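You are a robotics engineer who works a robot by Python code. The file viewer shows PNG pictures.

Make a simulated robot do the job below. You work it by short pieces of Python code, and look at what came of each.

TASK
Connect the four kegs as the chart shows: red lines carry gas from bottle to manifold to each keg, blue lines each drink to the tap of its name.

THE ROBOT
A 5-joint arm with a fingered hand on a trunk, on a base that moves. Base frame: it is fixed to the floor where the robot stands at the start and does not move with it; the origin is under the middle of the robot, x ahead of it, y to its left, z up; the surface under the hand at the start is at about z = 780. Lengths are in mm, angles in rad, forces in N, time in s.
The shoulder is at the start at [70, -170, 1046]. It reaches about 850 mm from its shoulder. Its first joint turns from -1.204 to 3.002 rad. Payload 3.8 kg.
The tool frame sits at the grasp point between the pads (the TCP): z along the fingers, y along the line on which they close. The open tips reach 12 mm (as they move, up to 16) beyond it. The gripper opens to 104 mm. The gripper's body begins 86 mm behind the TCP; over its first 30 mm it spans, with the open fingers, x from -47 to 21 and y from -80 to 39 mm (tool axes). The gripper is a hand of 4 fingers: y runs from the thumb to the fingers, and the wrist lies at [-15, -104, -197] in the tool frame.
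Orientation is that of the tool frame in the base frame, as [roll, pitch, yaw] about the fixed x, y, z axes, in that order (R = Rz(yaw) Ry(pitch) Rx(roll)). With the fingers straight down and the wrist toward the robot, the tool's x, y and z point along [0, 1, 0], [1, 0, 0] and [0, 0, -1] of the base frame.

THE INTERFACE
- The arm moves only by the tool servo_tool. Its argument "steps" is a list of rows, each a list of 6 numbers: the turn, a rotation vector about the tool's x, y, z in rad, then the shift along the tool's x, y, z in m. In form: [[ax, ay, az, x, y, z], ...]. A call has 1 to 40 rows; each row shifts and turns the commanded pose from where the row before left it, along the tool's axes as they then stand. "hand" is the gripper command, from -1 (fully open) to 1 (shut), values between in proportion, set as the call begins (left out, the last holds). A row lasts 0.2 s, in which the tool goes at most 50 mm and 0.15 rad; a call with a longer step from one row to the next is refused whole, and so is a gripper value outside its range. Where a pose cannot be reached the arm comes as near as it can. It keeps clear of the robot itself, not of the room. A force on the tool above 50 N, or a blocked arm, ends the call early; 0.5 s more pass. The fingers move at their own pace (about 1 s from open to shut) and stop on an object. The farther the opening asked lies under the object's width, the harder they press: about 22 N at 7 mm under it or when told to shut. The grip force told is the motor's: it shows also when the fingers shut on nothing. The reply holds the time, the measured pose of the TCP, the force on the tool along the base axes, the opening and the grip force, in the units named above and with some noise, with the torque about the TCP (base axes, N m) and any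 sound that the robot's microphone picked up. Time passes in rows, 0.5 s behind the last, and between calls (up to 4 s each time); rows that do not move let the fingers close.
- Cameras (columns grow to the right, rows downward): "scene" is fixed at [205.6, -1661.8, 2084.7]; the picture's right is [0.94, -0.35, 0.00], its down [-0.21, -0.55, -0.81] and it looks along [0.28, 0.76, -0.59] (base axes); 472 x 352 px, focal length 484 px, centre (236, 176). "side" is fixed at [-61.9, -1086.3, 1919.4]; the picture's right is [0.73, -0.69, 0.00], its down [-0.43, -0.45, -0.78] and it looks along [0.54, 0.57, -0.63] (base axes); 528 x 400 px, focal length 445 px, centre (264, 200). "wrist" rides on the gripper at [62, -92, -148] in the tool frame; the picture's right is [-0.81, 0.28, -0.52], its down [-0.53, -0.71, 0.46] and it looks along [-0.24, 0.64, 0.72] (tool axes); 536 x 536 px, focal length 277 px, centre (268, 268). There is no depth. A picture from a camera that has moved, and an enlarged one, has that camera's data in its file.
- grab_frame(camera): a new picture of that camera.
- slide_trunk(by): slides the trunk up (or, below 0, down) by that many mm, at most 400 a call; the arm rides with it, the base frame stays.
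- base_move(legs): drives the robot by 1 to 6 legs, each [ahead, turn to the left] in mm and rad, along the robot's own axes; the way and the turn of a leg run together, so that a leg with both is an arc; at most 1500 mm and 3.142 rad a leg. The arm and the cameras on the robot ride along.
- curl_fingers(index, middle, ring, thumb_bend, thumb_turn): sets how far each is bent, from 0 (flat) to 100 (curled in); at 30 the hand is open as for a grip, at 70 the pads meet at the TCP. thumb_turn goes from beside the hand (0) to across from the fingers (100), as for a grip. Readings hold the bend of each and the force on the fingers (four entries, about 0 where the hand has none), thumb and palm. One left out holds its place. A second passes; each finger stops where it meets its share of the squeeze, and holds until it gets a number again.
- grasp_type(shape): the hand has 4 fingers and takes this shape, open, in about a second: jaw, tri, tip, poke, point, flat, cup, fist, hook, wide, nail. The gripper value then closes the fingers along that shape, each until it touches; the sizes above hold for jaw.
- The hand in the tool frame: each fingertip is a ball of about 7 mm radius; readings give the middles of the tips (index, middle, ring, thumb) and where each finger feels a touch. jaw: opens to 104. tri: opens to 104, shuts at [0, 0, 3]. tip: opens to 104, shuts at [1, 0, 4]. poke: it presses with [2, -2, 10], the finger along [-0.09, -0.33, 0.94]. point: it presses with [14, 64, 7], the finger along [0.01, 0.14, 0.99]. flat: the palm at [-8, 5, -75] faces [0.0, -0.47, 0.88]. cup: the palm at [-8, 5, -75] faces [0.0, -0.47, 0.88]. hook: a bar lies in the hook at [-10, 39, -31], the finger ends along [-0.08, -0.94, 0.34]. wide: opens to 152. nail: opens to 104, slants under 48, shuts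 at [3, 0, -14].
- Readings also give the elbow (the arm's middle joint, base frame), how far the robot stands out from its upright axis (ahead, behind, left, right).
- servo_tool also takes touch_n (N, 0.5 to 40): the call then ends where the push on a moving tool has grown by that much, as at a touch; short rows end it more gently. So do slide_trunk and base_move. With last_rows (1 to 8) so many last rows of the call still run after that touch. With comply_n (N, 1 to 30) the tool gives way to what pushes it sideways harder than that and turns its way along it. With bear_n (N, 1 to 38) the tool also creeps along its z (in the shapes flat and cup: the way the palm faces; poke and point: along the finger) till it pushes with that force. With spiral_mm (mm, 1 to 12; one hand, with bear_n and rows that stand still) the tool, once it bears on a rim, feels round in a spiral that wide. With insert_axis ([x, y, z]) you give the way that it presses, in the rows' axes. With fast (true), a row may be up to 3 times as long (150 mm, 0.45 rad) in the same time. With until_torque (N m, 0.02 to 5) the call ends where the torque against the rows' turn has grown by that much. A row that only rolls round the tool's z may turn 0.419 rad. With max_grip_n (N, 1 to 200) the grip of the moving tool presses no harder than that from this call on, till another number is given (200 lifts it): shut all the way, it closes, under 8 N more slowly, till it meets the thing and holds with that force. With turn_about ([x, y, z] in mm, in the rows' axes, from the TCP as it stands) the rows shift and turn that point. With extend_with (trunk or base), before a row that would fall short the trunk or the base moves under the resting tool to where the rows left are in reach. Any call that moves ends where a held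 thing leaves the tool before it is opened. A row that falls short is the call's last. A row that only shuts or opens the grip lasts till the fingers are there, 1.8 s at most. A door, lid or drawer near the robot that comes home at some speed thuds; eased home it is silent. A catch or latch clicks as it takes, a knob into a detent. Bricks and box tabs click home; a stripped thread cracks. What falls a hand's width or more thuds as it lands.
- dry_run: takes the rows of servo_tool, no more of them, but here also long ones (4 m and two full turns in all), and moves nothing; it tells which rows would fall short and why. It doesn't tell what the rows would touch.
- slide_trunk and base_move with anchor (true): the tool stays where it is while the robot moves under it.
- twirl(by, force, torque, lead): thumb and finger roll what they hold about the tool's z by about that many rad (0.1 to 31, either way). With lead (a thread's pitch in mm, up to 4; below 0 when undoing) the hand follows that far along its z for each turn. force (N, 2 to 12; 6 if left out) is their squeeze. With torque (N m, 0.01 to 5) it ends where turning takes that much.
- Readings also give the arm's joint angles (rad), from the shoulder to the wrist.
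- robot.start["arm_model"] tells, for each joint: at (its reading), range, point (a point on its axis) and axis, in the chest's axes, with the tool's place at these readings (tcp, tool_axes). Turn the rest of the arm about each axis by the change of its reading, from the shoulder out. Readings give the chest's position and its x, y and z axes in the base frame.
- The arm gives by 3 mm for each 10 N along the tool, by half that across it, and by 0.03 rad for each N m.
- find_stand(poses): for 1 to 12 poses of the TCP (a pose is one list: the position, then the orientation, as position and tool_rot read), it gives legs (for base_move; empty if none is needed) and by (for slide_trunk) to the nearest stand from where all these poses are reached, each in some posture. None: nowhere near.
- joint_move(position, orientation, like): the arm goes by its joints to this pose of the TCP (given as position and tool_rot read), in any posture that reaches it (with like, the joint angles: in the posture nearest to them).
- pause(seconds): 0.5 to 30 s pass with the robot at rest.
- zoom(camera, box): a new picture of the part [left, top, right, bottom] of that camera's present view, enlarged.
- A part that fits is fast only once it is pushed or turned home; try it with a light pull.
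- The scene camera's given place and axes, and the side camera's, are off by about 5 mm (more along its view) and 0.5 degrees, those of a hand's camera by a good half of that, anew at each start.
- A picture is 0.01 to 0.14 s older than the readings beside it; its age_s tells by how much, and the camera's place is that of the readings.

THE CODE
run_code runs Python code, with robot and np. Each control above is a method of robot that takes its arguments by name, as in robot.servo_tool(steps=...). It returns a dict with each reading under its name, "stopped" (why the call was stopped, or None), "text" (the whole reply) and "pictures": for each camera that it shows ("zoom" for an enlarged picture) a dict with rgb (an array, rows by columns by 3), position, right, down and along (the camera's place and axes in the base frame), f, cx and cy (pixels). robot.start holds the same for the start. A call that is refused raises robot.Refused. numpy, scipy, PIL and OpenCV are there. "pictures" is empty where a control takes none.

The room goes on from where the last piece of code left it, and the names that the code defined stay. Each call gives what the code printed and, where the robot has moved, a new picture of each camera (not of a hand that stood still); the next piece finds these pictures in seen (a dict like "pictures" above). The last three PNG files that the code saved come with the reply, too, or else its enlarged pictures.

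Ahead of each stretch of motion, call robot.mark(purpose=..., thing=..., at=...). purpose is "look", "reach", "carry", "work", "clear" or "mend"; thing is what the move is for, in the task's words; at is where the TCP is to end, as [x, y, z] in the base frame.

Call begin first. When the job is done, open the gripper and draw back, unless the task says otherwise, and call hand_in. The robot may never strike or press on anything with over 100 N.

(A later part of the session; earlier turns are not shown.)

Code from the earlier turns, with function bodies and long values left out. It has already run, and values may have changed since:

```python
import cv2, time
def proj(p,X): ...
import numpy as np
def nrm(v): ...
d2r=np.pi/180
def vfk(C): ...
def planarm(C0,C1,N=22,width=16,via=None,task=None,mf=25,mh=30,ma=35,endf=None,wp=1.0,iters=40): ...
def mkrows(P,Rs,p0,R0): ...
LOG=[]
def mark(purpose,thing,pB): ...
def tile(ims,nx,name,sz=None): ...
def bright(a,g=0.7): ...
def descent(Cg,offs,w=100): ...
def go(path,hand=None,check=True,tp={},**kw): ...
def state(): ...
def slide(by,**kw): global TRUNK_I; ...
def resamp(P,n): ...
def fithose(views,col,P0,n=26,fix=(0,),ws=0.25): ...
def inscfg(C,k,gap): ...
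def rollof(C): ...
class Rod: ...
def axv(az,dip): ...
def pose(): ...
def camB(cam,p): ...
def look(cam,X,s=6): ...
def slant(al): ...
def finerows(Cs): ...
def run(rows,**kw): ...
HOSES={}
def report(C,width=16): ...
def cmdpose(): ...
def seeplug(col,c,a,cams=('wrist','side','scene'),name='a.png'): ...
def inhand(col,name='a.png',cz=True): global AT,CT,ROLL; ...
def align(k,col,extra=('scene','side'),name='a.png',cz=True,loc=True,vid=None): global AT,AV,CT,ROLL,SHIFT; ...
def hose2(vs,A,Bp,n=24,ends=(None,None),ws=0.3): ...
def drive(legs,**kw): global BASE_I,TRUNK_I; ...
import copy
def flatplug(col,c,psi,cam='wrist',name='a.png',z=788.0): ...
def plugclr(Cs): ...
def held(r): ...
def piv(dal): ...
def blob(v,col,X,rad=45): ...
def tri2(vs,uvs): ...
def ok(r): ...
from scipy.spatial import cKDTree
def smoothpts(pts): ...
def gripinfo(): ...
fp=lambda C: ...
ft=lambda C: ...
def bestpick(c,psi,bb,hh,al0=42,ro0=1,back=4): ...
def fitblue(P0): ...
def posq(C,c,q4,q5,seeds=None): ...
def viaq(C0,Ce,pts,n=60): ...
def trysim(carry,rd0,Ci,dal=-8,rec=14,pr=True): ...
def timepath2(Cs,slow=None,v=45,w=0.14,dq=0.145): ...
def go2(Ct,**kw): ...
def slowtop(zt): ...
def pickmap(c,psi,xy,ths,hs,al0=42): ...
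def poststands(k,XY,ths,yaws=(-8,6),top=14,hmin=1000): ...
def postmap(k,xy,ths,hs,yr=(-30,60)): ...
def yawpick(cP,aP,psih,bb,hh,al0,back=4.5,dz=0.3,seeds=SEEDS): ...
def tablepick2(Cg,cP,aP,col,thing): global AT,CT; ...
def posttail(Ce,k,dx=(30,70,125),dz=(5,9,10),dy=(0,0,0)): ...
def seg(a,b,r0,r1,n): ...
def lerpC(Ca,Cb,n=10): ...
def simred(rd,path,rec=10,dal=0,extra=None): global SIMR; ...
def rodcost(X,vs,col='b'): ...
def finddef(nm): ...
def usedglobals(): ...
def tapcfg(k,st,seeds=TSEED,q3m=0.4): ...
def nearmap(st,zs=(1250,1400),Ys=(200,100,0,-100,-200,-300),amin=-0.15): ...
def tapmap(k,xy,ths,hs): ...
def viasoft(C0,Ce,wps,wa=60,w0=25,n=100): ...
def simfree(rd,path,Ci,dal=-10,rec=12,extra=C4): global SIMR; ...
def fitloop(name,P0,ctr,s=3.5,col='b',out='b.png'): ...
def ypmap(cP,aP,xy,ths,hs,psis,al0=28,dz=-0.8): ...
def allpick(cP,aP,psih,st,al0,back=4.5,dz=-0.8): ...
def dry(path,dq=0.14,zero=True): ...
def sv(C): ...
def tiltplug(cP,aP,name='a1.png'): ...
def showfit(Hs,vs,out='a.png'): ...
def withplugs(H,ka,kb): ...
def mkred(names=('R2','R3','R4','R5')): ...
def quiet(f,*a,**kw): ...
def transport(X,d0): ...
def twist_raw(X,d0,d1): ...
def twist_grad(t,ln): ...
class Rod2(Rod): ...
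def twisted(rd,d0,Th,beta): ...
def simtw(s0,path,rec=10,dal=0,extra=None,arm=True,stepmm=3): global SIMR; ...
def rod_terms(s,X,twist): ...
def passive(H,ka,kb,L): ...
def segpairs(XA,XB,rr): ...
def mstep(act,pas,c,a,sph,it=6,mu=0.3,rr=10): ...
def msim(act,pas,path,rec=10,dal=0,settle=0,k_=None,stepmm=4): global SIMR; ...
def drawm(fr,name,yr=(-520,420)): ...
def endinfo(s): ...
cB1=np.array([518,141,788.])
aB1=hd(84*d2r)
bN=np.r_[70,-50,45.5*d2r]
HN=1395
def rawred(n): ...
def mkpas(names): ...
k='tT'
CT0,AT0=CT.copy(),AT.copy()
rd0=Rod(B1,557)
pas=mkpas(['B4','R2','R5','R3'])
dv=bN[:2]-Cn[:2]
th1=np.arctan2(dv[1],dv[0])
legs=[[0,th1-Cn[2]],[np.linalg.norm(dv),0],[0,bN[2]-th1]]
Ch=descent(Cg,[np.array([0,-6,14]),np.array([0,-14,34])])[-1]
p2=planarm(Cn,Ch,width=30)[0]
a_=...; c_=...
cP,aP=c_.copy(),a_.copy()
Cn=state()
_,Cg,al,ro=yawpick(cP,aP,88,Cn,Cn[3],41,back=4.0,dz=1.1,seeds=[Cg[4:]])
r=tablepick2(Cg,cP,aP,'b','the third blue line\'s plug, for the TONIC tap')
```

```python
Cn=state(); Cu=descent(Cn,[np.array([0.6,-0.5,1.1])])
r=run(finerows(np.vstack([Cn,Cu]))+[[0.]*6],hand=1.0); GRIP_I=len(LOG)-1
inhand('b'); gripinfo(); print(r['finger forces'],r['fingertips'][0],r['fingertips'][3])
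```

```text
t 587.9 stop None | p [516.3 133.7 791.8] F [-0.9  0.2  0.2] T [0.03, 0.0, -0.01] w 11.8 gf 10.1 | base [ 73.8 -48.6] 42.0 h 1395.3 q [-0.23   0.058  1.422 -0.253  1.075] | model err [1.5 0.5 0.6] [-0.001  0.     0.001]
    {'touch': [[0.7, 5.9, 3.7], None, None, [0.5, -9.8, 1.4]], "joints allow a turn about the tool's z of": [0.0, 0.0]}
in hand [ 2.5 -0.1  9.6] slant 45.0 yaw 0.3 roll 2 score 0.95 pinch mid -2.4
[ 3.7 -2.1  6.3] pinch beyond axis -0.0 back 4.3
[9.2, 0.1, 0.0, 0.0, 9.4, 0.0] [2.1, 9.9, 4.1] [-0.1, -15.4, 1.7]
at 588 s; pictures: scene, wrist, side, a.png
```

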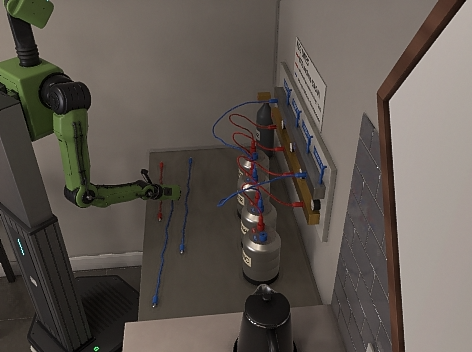

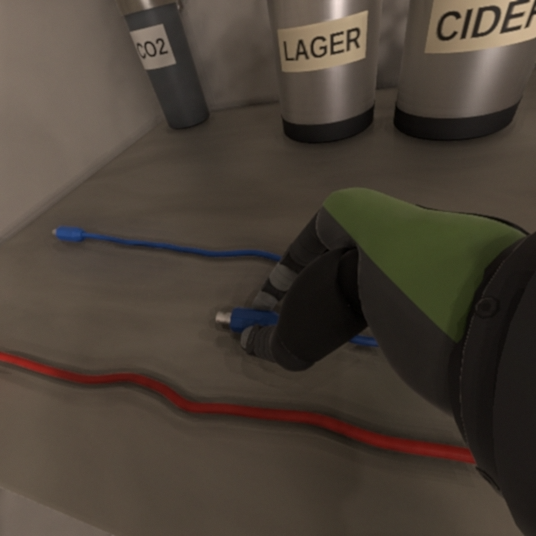

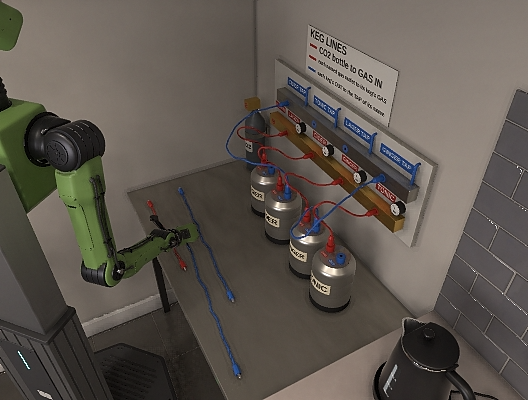

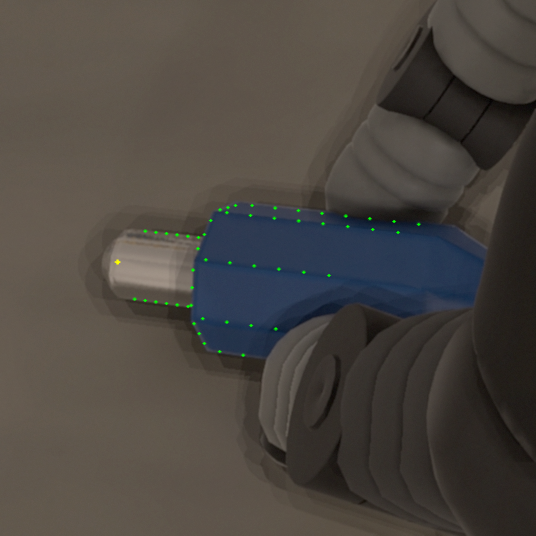

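```python
CT=np.array([3.4,-1.5,7.2]); AT=slant(44); CT0,AT0=CT.copy(),AT.copy(); Cn=state()
CT,AT=piv(-9); o=tapcfg(k,Cn[:4]); Ci,e=inscfg(o[1],k,-14); Ce,e2=inscfg(Ci,k,25); print(Ci[4:].round(2),Ce[4:].round(2),rollof(Ci),rollof(Ce),report(np.array([Ci,Ce]),12)); CT,AT=CT0,AT0
wA=[((522,165,930),axv(85,-22)),((535,185,1130),axv(80,-42)),((560,195,1320),axv(60,-55)),((615,180,1455),axv(40,-60)),((695,105,1435),axv(25,-48)),((780,10,1345),axv(15,-28)),((865,-25,1245),axv(5,-8))]
carry=viasoft(Cn,Ce,wA); print(report(carry[5:],12),min(sv(C) for C in carry),plugclr(carry[10:])); Ct=timepath2(carry,slowtop(1455)); print(len(Ct))
P_,R_=vfk(Ct)[:2]; print(robot.dry_run(steps=mkrows(P_[1:],R_[1:],*cmdpose())[:40])['text'][:100])
act,ps_,fr=msim(rd0,pas,np.vstack([carry,Ci]),rec=14,dal=-9,settle=80,k_=k); print(endinfo(act),act.X[::4].round().tolist(),[f[0][-1].round().tolist() for f in fr[3:]]); drawm(fr[5:],'a.png')
```

```text
[ 1.09  0.59  0.89 -1.61  2.18] [ 0.94  0.6   1.17 -1.79  2.22] 32.91269012771919 29.437658233457398 fing 11@0 hand 58@0 arm 159@0 body 390@0 self 210@1 cam 90@1 hose 62@1 jlim 0.22
fing 50@94 hand 84@0 arm 132@0 body 390@0 self 94@12 cam 90@63 hose 62@94 jlim 0.11 0.26848858507806345 (np.float64(20.0), np.float64(87.0))
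38
every row is in reach
fingertips at the last pose, as now bent (base frame): [[872.0, -255.0, 1199.0
tq y [-0.11  0.08  0.1   0.1   0.09  0.06  0.02  0.03  0.08  0.18  0.14  0.18  0.25  0.24] |tq| [0.12 0.08 0.1  0.11 0.1  0.06 0.03 0.07 0.16 0.27 0.19 0.28 0.37 0.42] max 0.43 stretch 3.8
free end [665.  70. 791.] heading 130 dip 10 [[949.0, -16.0, 1203.0], [883.0, -23.0, 1186.0], [843.0, -42.0, 1136.0], [822.0, -60.0, 1074.0], [808.0, -69.0, 1009.0], [792.0, -66.0, 943.0], [771.0, -49.0, 882.0], [739.0, -16.0, 832.0], [700.0, 29.0, 802.0], [657.0, 81.0, 788.0]] [[470.0, -327.0, 790.0], [480.0, -253.0, 789.0], [493.0, -171.0, 785.0], [512.0, -53.0, 783.0], [577.0, 178.0, 798.0], [628.0, 148.0, 829.0], [669.0, 79.0, 800.0], [681.0, 51.0, 783.0], [680.0, 57.0, 783.0], [669.0, 73.0, 787.0], [656.0, 85.0, 786.0], [649.0, 90.0, 786.0]]
at 588 s; pictures: scene, wrist, side, a.png
```

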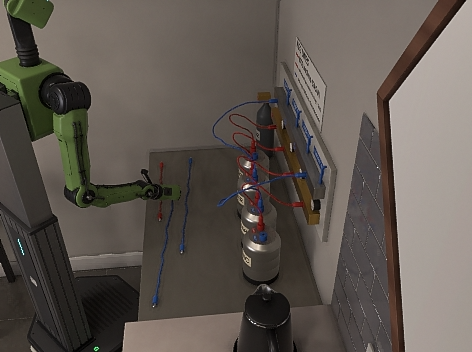

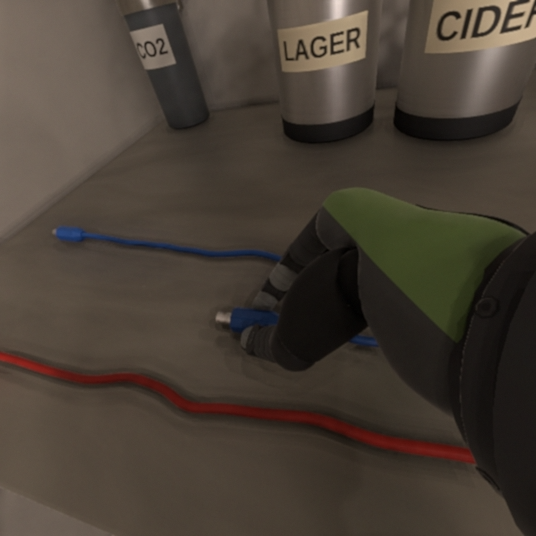

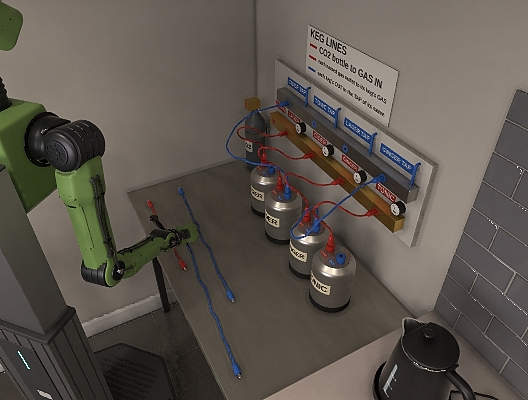

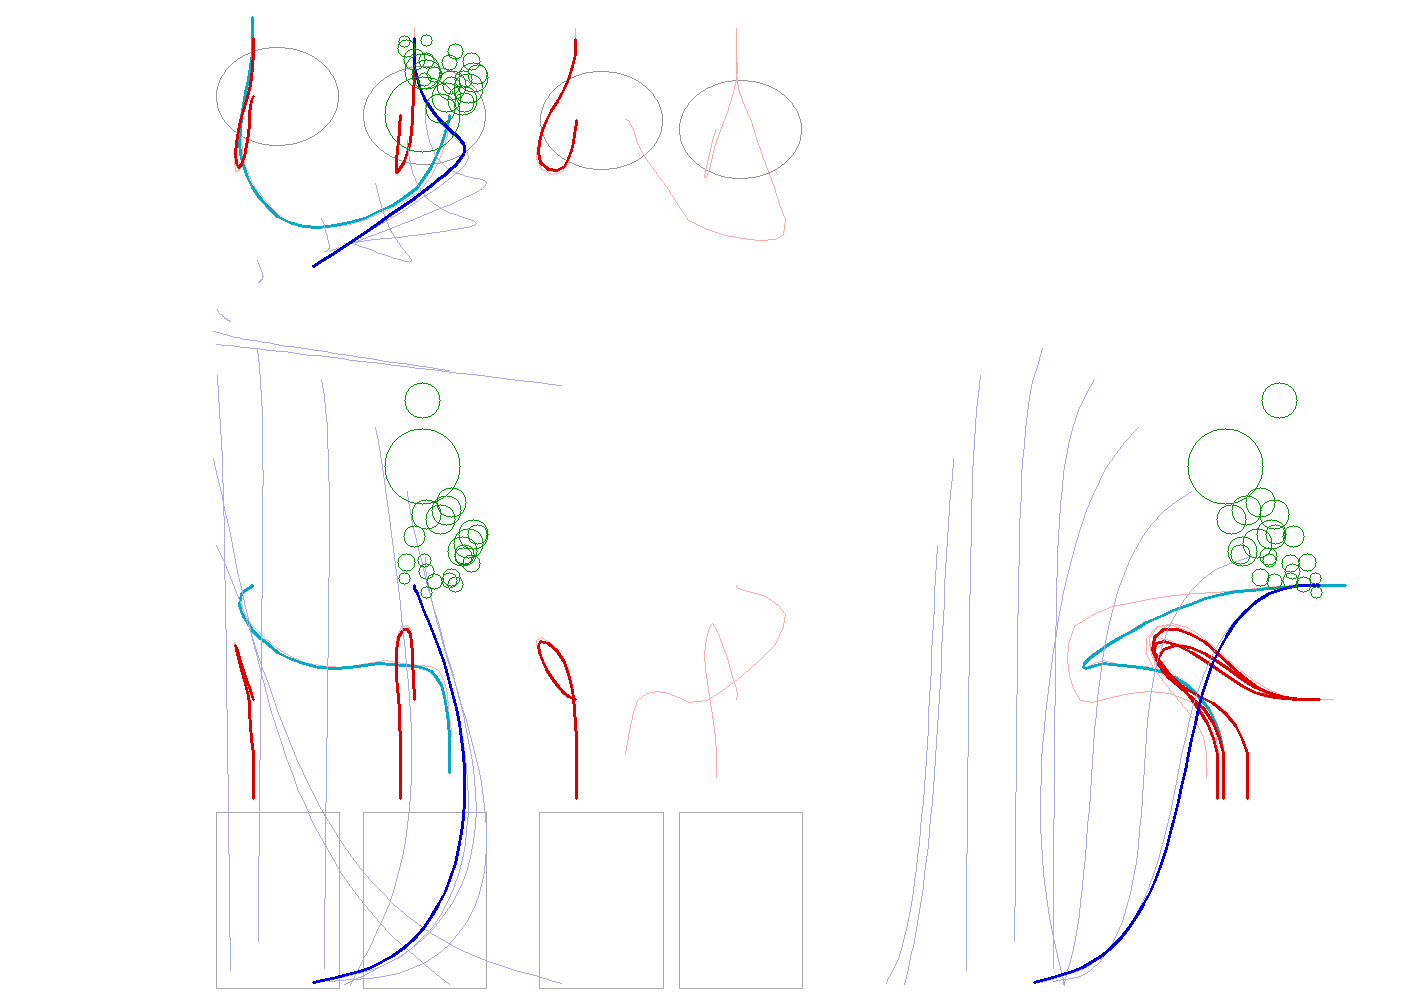

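```python
for c_,ps0 in (((683,103,792),119),((665,70,792),130)):
    print(c_); ypmap(np.array(c_,float),axv(ps0,13),Cn[:2],(48,56,64,72,80),(1100,1180,1250,1320,1395),(ps0-10,ps0),al0=28,dz=0)
```

```text
(683, 103, 792)
                 1100            1180            1250            1320            1395
  48    p109 24/1 c57               .               .               .               .
  56                .               .               .               .               .
  64                .               .  p109 32/-2 c52               .               .
  72                .               .               .   p109 28/0 c54  p109 28/-5 c58
  80                .               .               .               .  p119 27/-3 c53
(665, 70, 792)
                 1100            1180            1250            1320            1395
  48   p130 29/-0 c46               .               .               .               .
  56                .   p130 29/0 c46               .               .               .
  64                .               .  p130 27/-1 c49               .               .
  72                .               .               .  p130 26/-3 c51               .
  80                .               .               .               .   p120 28/1 c50
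at 588 s; pictures: none, as the robot has not moved
```

```python
wA=[((526,160,930),axv(85,-22)),((540,180,1130),axv(80,-42)),((562,195,1320),axv(60,-55)),((615,195,1455),axv(40,-60)),((695,140,1438),axv(25,-49)),((787,45,1345),axv(15,-28)),((867,-8,1245),axv(5,-8))]
carry=viasoft(Cn,Ce,wA); print(report(carry[5:],12),min(sv(C) for C in carry),plugclr(carry[10:])); Ct=timepath2(carry,slowtop(1455))
mark('carry','the blue line\'s plug to the TONIC tap',vfk(Ce)[0][0])
r=go2(Ct)
if r is not None and held(r): CT,AT=piv(-10); ps=align(k,'b')
```

```text
fing 50@94 hand 83@0 arm 132@0 body 390@0 self 100@8 cam 90@65 hose 59@87 jlim 0.10 0.286228232793423 (np.float64(20.0), np.float64(87.0))
t 595.8 stop None | p [ 903.6  -17.2 1203.7] F [ 0.2  0.5 -0.1] T [0.0, 0.02, 0.01] w 11.7 gf 10.1 | base [ 74.1 -48.7] 42.0 h 1395.3 q [ 0.944  0.595  1.168 -1.791  2.217] | model err [ 0.6  1.2 -0.4] [ 0. -0.  0.]
    {'touch': [[1.2, 6.2, 4.0], None, None, [1.2, -9.2, 2.1]], "joints allow a turn about the tool's z of": [0.0, 0.0]}
   rows 37 dq [-0.586  0.001 -0.002 -0.002 -0.001 -0.   ]
holes ['tT', 'tL', 'kLo'] tool shift [ 0.  -0.6  1.8] rot [ 0.0014 -0.0054 -0.0006] res 1.4
hole: wrist [-0.1 -0.1 -0.1] 1.16 | wrist only tip [-26.2  -0.7   1.7] score 0.90 | depth by 50 points: +2.8 profile 14 8 5 10 14 12 14 14 25 34 21 11 9
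in hand [ 3.8 -0.3  7.8] slant 34.2 yaw 1.7 mid -2.2 | tip - hole [-25.4  -0.7  -0.9] axis [ 0.999 -0.034 -0.005]
at 596 s; pictures: scene, wrist, side, a.png
```

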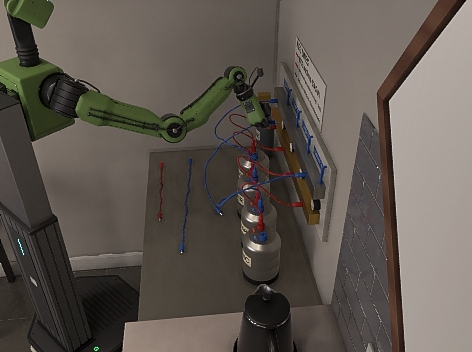

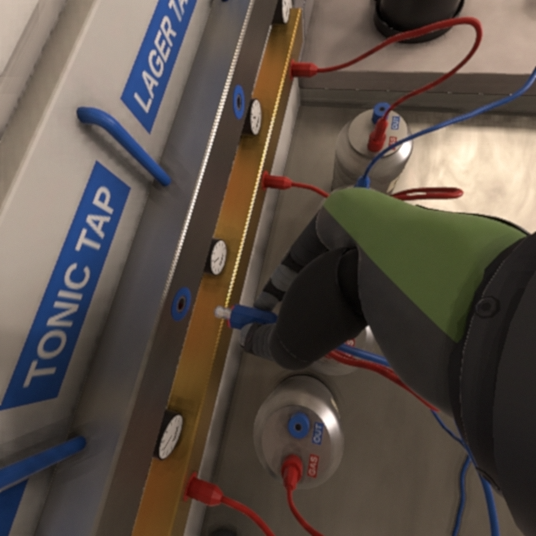

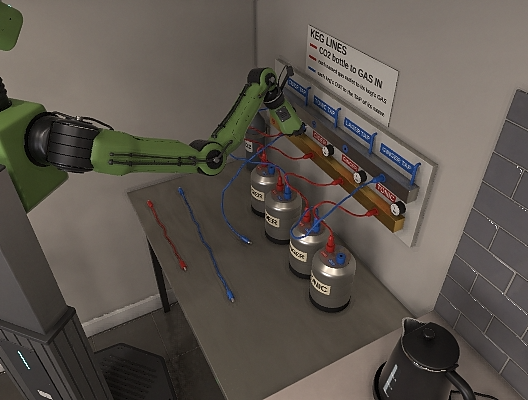

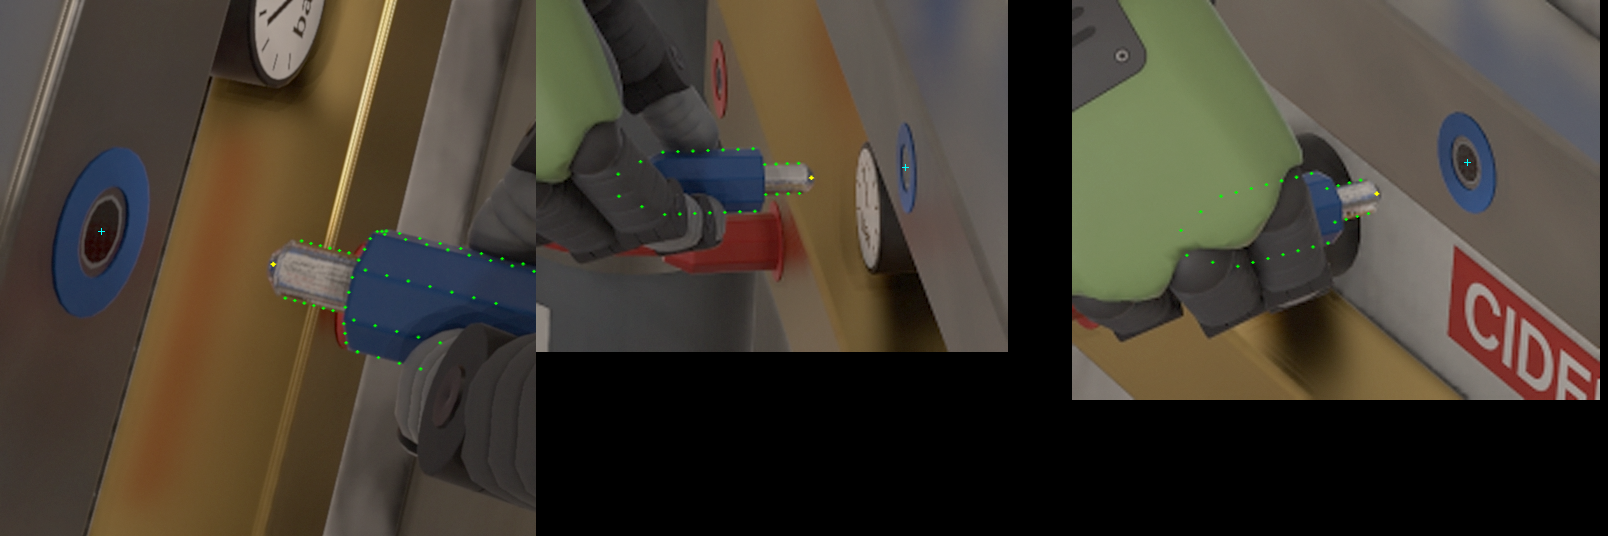

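```python
vS=camB('side',seen['side']); vC=camB('scene',seen['scene']); X=tri2([vS,vC],[(243,240),(217,208)]); print(X)
vs=[look(cm,X,7) for cm in ('side','scene')]
c_=tri2(vs,[blob(v,'b',X,40) for v in vs]); print(c_)
cF,aF=seeplug('b',c_,nrm([0.4,-0.8,-0.3]),cams=('side','scene'),name='a0.png')
vs=[look(cm,np.array([730,50,1000.]),s) for cm,s in (('side',2.9),('scene',3.0))]; tile([cv2.resize(bright(v['rgb']),None,fx=1.5,fy=1.5) for v in vs],2,'a1.png')
```

```text
[697.86198545  -2.97027104 798.05872521]
[702.64871906  -6.17287162 797.18078988]
plug at [705.   -7.8 794.9] axis [ 0.457 -0.859 -0.231] heading -62.0 dip 13.4 mask fit [704.6  -7.8 795.2]
at 596 s; pictures: a0.png, a1.png
```

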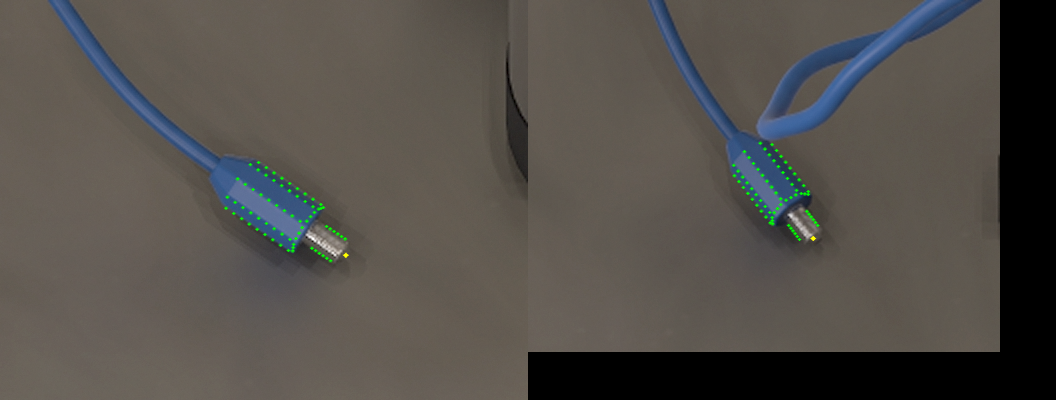

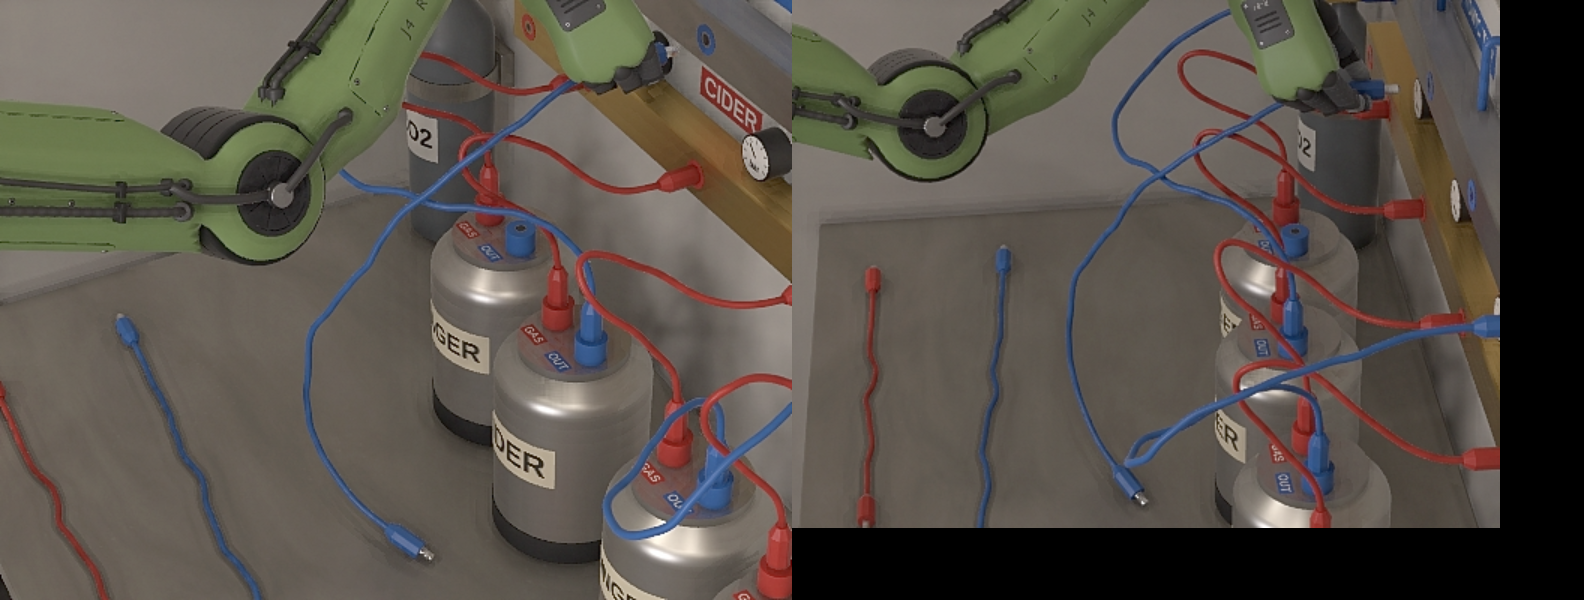

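```python
p,R=pose(); c1=p+R@CT; a1=R@AT
A=np.array([(580,85),(530,120),(480,155),(410,205),(370,260),(315,325),(308,400),(325,465),(385,525)],float)/1.5
Bp=(np.array([(1280,105),(1235,128),(1200,145),(1160,175),(1115,225),(1078,275),(1070,345),(1085,410),(1117,468)],float)-[792,0])/1.5
P0=hose2(vs,A,Bp,n=26,ends=(c1-22*a1,cF-22*aF)); Hf=fithose(vs,'b',P0,n=26,fix=(0,-1)); print(Hf[::2].round().tolist(),np.linalg.norm(np.diff(Hf,axis=0),axis=1).sum())
HC=fitloop('B4tmp',HOSES['B4'],(820,40,1130),out='b.png'); HOSES.pop('B4tmp'); showfit([Hf],vs)
```

```text
[[889.0, -14.0, 1201.0], [841.0, -14.0, 1194.0], [804.0, -17.0, 1176.0], [774.0, -2.0, 1150.0], [748.0, 14.0, 1120.0], [725.0, 33.0, 1089.0], [705.0, 43.0, 1050.0], [685.0, 59.0, 1013.0], [668.0, 76.0, 975.0], [661.0, 79.0, 930.0], [658.0, 73.0, 884.0], [666.0, 55.0, 844.0], [683.0, 27.0, 812.0]] 559.5017944616765
[[848.0, -53.0, 1027.0], [825.0, -49.0, 1089.0], [770.0, -39.0, 1126.0], [727.0, 10.0, 1127.0], [717.0, 71.0, 1098.0], [722.0, 110.0, 1140.0], [776.0, 127.0, 1186.0], [845.0, 152.0, 1202.0], [911.0, 165.0, 1197.0]] 584
at 596 s; pictures: b.png, a.png
```

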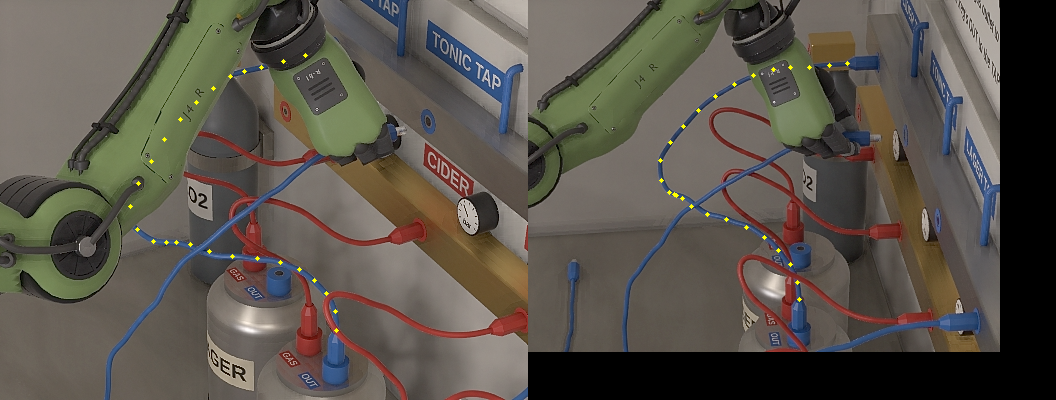

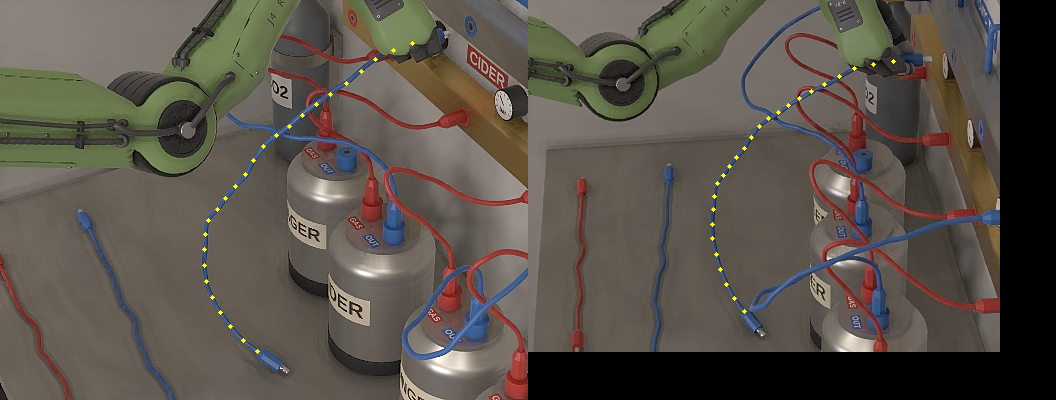

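```python
Cn=state(); Ci,e=inscfg(Cn,k,-14); Ce,e2=inscfg(Ci,k,22)
def mkact(mu):
    s=Rod(Hf,557,endc=cF); s.mu=mu; s.X[0]=c1-1.5*a1; s.X[1]=c1-21.5*a1; return s
pas=mkpas(['B4','R2','R3'])
base={}
for mu in (0.25,0.8):
    a_=mkact(mu); p_=copy.deepcopy(pas)
    for s in p_[:2]:
        d_=cKDTree(a_.X).query(s.X)[0]; print(round(d_.min()),end=' '); s.X[2:-4,2]-=(22*np.exp(-(d_/90)**2))[2:-4]
    SIMR=64.5
    for i in range(60): mstep(a_,p_,c1,a1,None)
    SIMR=0; print(mu,endinfo(a_),a_.X[::4].round().tolist()); base[mu]=(a_,p_)
    act,ps_,fr=msim(a_,p_,np.vstack([Cn,Ci]),rec=2,settle=40,k_=k); print('   plugged in as is:',endinfo(act))
MAN={'M1':[((885,-90,1275),axv(5,-12)),((880,-200,1300),axv(8,-12)),((895,-150,1230),axv(3,-4)),((900,-70,1208),axv(0,0))],
     'M2':[((850,-60,1290),axv(8,-20)),((810,-110,1370),axv(15,-35)),((860,-190,1300),axv(10,-15)),((890,-110,1222),axv(2,-3))]}
for nm,wp in MAN.items():
    pth=viasoft(Cn,Ce,wp,n=80); print(nm,report(pth,12),round(min(sv(C) for C in pth),2),plugclr(pth),len(timepath2(pth)))
    for mu in base:
        act,ps_,fr=msim(*base[mu],np.vstack([pth,Ci]),rec=10,settle=40,k_=k); print('  ',mu,endinfo(act),[f[0][-1].round().tolist() for f in fr]); drawm(fr,nm+'.png')
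```

```text
23 3 0.25 free end [712. -26. 789.] heading -115 dip 3 [[910.0, -15.0, 1201.0], [844.0, -5.0, 1185.0], [806.0, 20.0, 1136.0], [790.0, 50.0, 1078.0], [786.0, 79.0, 1017.0], [785.0, 100.0, 953.0], [778.0, 102.0, 886.0], [761.0, 76.0, 827.0], [735.0, 24.0, 795.0], [706.0, -38.0, 788.0]]
tq y [0.41 0.41] |tq| [0.41 0.41] max 0.42 stretch -0.6
   plugged in as is: free end [704. -38. 788.] heading -144 dip -1
23 3 0.8 free end [717. -12. 789.] heading -115 dip 4 [[910.0, -15.0, 1201.0], [844.0, -5.0, 1185.0], [806.0, 22.0, 1137.0], [791.0, 54.0, 1079.0], [788.0, 84.0, 1019.0], [787.0, 108.0, 956.0], [782.0, 113.0, 889.0], [766.0, 89.0, 830.0], [740.0, 38.0, 796.0], [711.0, -24.0, 788.0]]
tq y [0.41 0.41] |tq| [0.41 0.41] max 0.41 stretch -0.6
   plugged in as is: free end [718. -14. 789.] heading -124 dip 5
M1 fing 47@79 hand 92@79 arm 190@79 body 390@0 self 210@0 cam 90@0 hose 61@0 jlim 0.11 0.37 (np.float64(17.0), np.float64(86.0)) 14
tq y [0.41 0.43 0.46 0.46 0.47 0.2  0.21 0.31 0.29 0.22] |tq| [0.41 0.43 0.5  0.59 0.77 0.45 0.3  0.33 0.3  0.29] max 0.80 stretch 3.5
   0.25 free end [776.  11. 792.] heading 50 dip 18 [[701.0, -49.0, 787.0], [698.0, -50.0, 784.0], [697.0, -50.0, 783.0], [696.0, -50.0, 783.0], [781.0, 2.0, 791.0], [787.0, 12.0, 783.0], [787.0, 12.0, 783.0], [789.0, 13.0, 783.0], [791.0, 19.0, 784.0], [791.0, 23.0, 784.0], [791.0, 29.0, 784.0]]
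tq y [0.41 0.42 0.44 0.44 0.48 0.2  0.21 0.31 0.29 0.22] |tq| [0.41 0.42 0.49 0.57 0.77 0.45 0.3  0.33 0.3  0.28] max 0.81 stretch 3.5
   0.8 free end [770.   7. 792.] heading 50 dip 19 [[706.0, -35.0, 787.0], [705.0, -33.0, 784.0], [704.0, -33.0, 783.0], [704.0, -33.0, 783.0], [781.0, 1.0, 790.0], [787.0, 12.0, 783.0], [787.0, 12.0, 783.0], [788.0, 12.0, 783.0], [789.0, 19.0, 784.0], [787.0, 22.0, 784.0], [786.0, 25.0, 784.0]]
M2 fing 47@79 hand 92@79 arm 190@79 body 390@0 self 209@6 cam 90@35 hose 61@0 jlim 0.11 0.33 (np.float64(17.0), np.float64(86.0)) 18
tq y [0.41 0.37 0.38 0.44 0.45 0.29 0.21 0.3  0.33 0.22] |tq| [0.41 0.37 0.38 0.46 0.57 0.49 0.34 0.35 0.33 0.27] max 0.58 stretch 2.4
   0.25 free end [720. -33. 792.] heading -85 dip 20 [[701.0, -49.0, 787.0], [700.0, -52.0, 784.0], [700.0, -53.0, 783.0], [699.0, -54.0, 783.0], [719.0, -45.0, 784.0], [720.0, -44.0, 783.0], [720.0, -44.0, 783.0], [719.0, -45.0, 783.0], [722.0, -48.0, 785.0], [724.0, -50.0, 784.0], [722.0, -57.0, 784.0]]
tq y [0.41 0.38 0.36 0.41 0.46 0.3  0.21 0.3  0.36 0.25] |tq| [0.41 0.38 0.37 0.43 0.58 0.49 0.34 0.35 0.37 0.33] max 0.59 stretch 2.7
   0.8 free end [723. -18. 788.] heading -145 dip -1 [[706.0, -35.0, 787.0], [708.0, -35.0, 784.0], [708.0, -35.0, 783.0], [708.0, -35.0, 783.0], [710.0, -35.0, 784.0], [710.0, -34.0, 783.0], [710.0, -34.0, 783.0], [710.0, -35.0, 783.0], [708.0, -35.0, 787.0], [707.0, -35.0, 787.0], [702.0, -32.0, 789.0]]
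at 596 s; pictures: M1.png, M2.png
```

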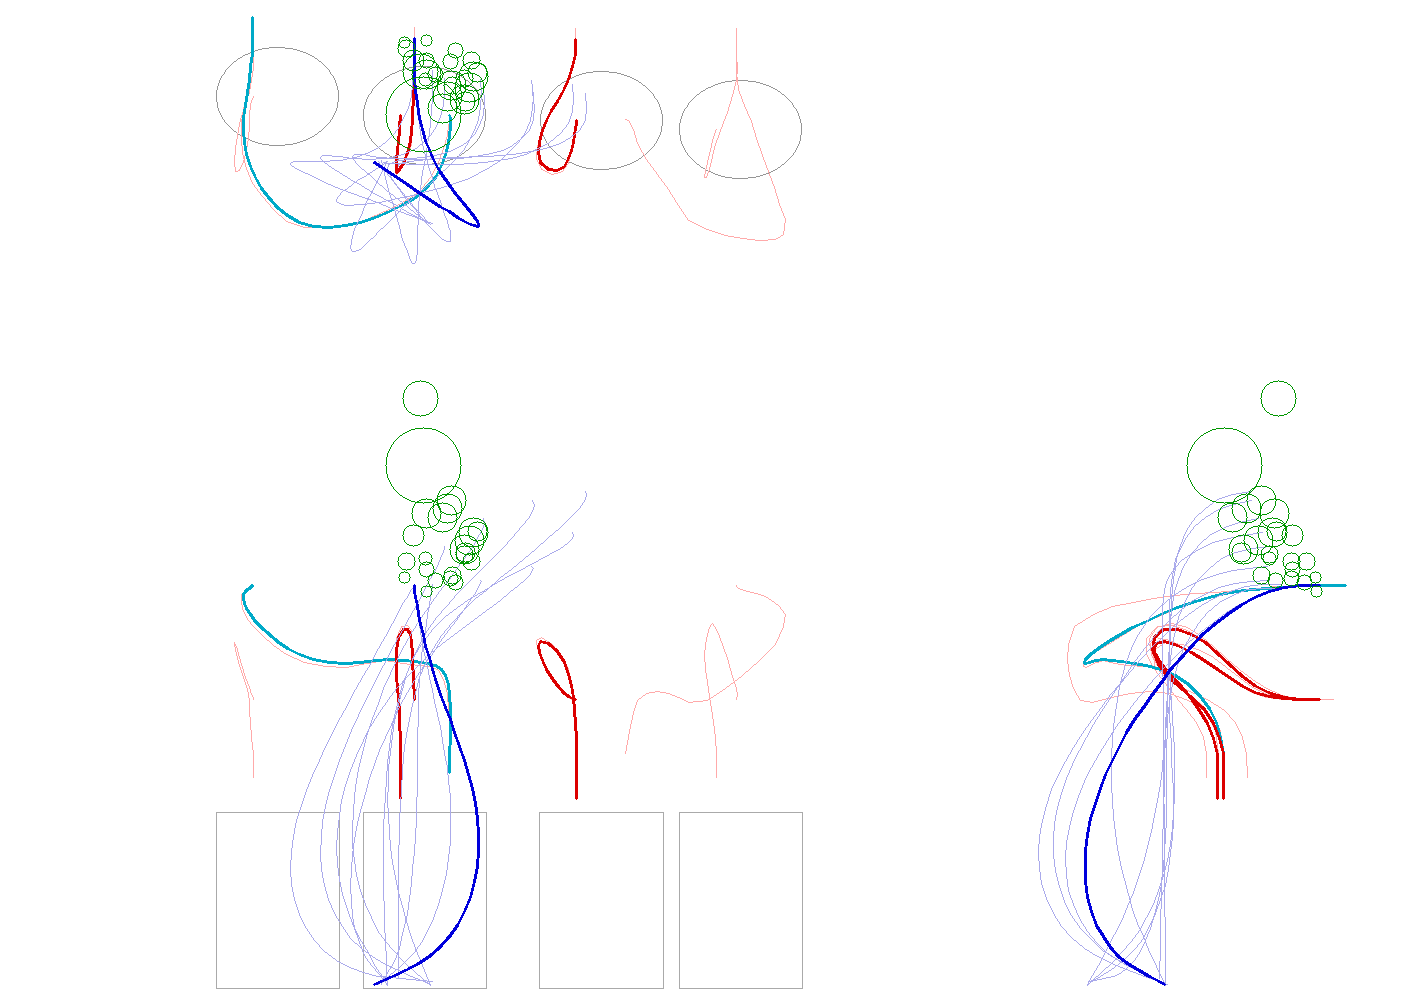

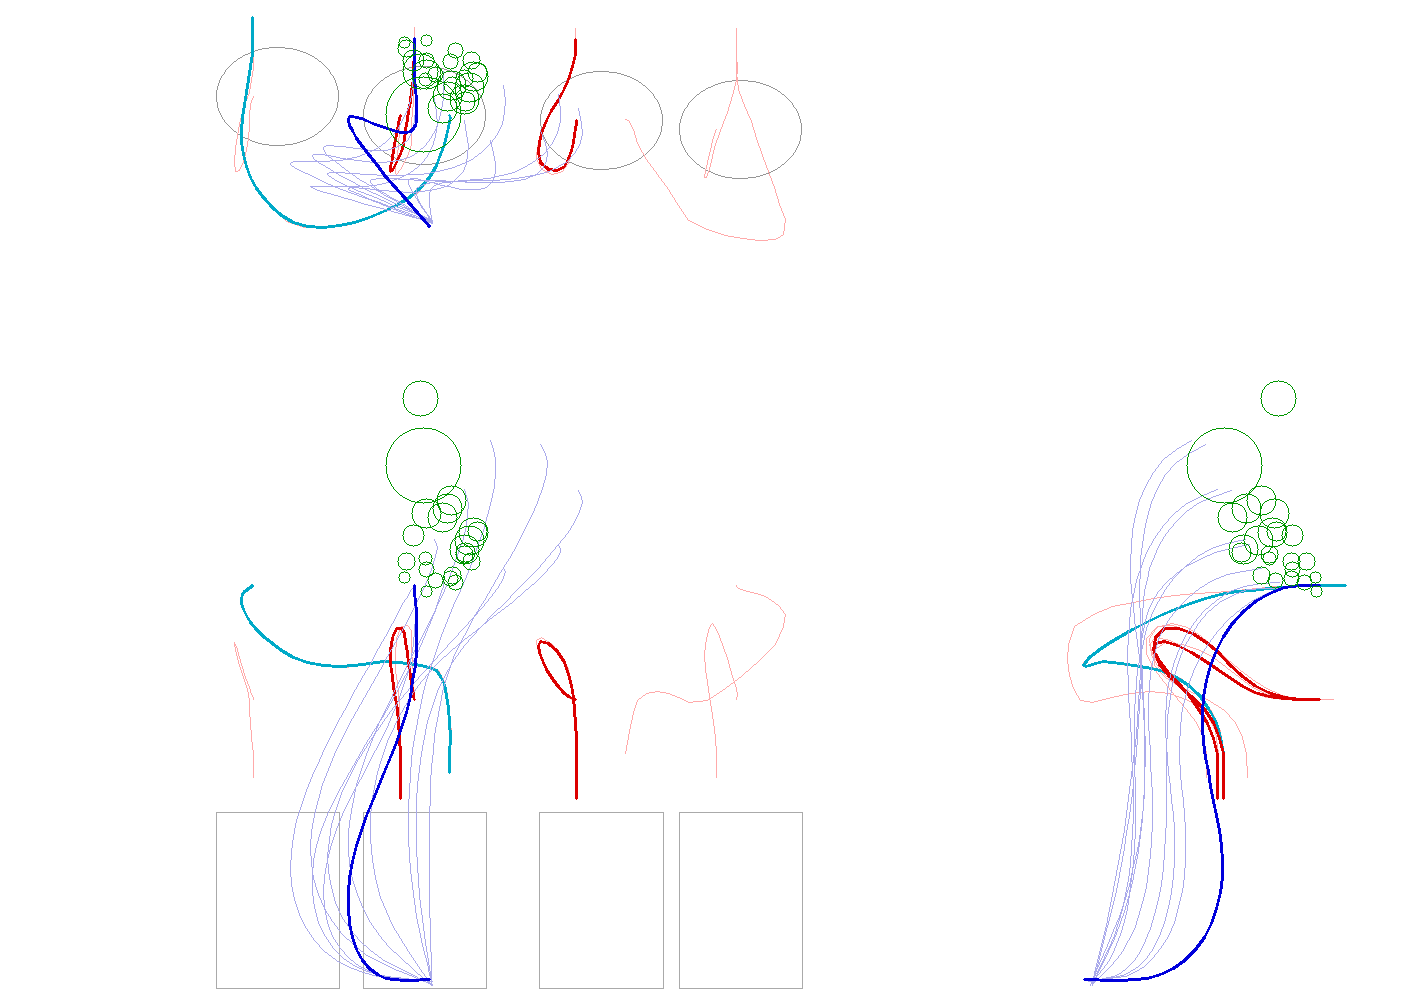

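```python
vw=look('wrist',(760,20,1100),1.0); vz=[look('side',(740,10,1115),8),look('scene',(740,10,1115),9),look('wrist',(740,30,1100),2.0)]
P1=Hf.copy(); P1[4:16]+=np.sin(np.linspace(0,np.pi,12))[:,None]*35*nrm([-0.3,-0.72,0.62])
Hf2=fithose(vs+[vw],'b',P1,n=26,fix=(0,-1),ws=0.5); print(Hf2[::2].round().tolist(),np.linalg.norm(np.diff(Hf2,axis=0),axis=1).sum())
ims=[]
for v in vz:
    im=bright(v['rgb'])
    for H_,cl in ((Hf2,(255,255,0)),(HOSES['B4'],(0,255,0))):
        for u,w in proj(v,H_): cv2.circle(im,(int(u),int(w)),2,cl,-1)
    ims.append(im)
tile(ims,3,'a.png')
```

```text
[[889.0, -14.0, 1201.0], [849.0, -11.0, 1195.0], [819.0, -6.0, 1175.0], [794.0, 10.0, 1150.0], [767.0, 26.0, 1124.0], [743.0, 41.0, 1095.0], [718.0, 52.0, 1061.0], [696.0, 63.0, 1022.0], [674.0, 75.0, 984.0], [661.0, 78.0, 940.0], [659.0, 77.0, 892.0], [665.0, 60.0, 848.0], [682.0, 28.0, 814.0]] 550.1428052041317
at 596 s; pictures: a.png
```

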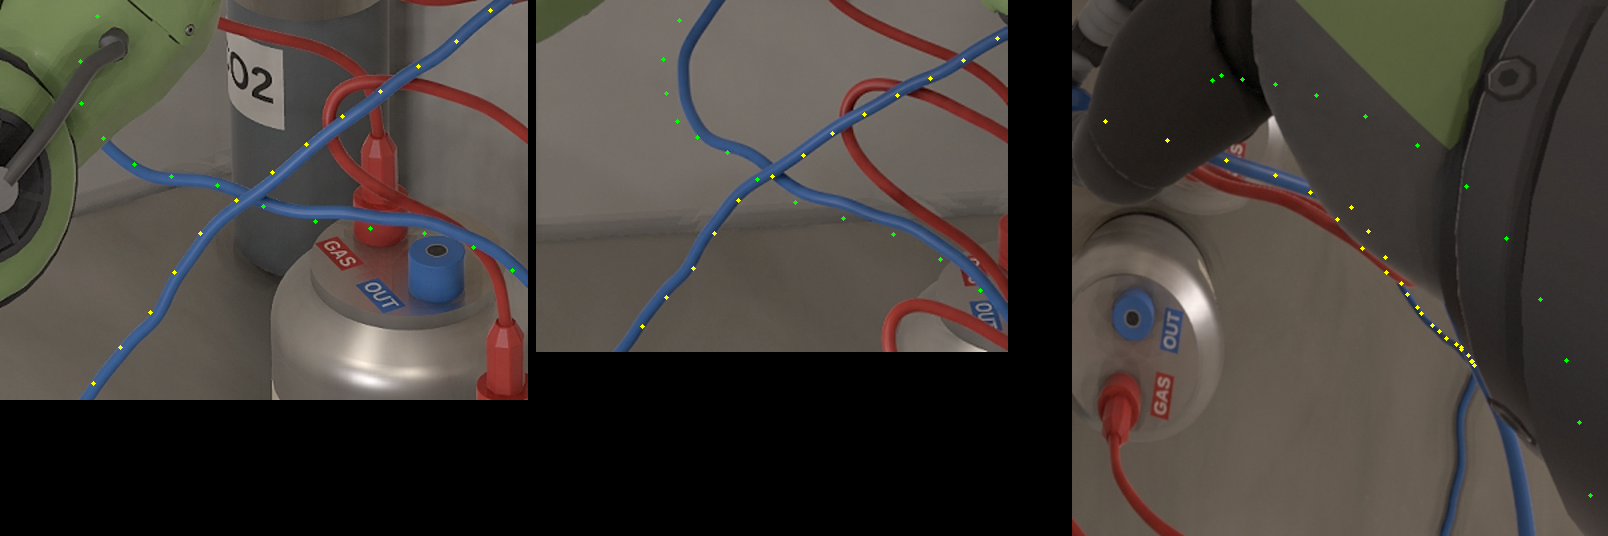

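```python
Hf=resamp(smoothpts([c1-22*a1,[841,-16,1195],[804,-21,1178],[765,-16,1156],[730,0,1132],[704,22,1096],[686,46,1050],[672,64,1003],[661,77,940],[659,74,886],[666,56,845],[683,27,813],cF-22*aF]),30)
print(np.linalg.norm(np.diff(Hf,axis=0),axis=1).sum())
base={}
for mu in (0.3,0.8):
    a_=mkact(mu); p_=copy.deepcopy(pas)
    s=p_[0]; d_=cKDTree(a_.X).query(s.X)[0]; s.X[2:-4]+=(np.exp(-(d_/120)**2)[:,None]*np.array([16,6,-4]))[2:-4]; print(round(cKDTree(resamp(a_.X,200)).query(resamp(s.X,200))[0].min()))
    SIMR=64.5
    for i in range(60): mstep(a_,p_,c1,a1,None,mu=0.6)
    SIMR=0; print(mu,endinfo(a_),a_.X[::4].round().tolist()); base[mu]=(a_,p_)
    act,ps_,fr=msim(a_,p_,np.vstack([Cn,Ci]),rec=2,settle=60,k_=k); print('   plugged in as is:',endinfo(act)); drawm(fr,'a.png')
```

```text
573.0382405640611
21
0.3 free end [703. -21. 796.] heading -38 dip 32 [[910.0, -15.0, 1201.0], [840.0, -11.0, 1193.0], [779.0, -4.0, 1165.0], [726.0, 7.0, 1124.0], [684.0, 20.0, 1073.0], [653.0, 32.0, 1014.0], [635.0, 37.0, 950.0], [639.0, 30.0, 883.0], [667.0, 6.0, 828.0], [712.0, -28.0, 789.0]]
tq y [0.18 0.17] |tq| [0.2  0.17] max 0.20 stretch 0.2
   plugged in as is: free end [707. -25. 801.] heading -38 dip 45
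21
0.8 free end [700. -18. 796.] heading -36 dip 33 [[910.0, -15.0, 1201.0], [840.0, -11.0, 1193.0], [779.0, -4.0, 1165.0], [726.0, 7.0, 1124.0], [684.0, 20.0, 1074.0], [651.0, 32.0, 1016.0], [633.0, 38.0, 951.0], [636.0, 31.0, 885.0], [664.0, 9.0, 829.0], [709.0, -24.0, 789.0]]
tq y [0.18 0.16] |tq| [0.2  0.16] max 0.20 stretch 0.2
   plugged in as is: free end [704. -20. 801.] heading -36 dip 47
at 596 s; pictures: a.png
```

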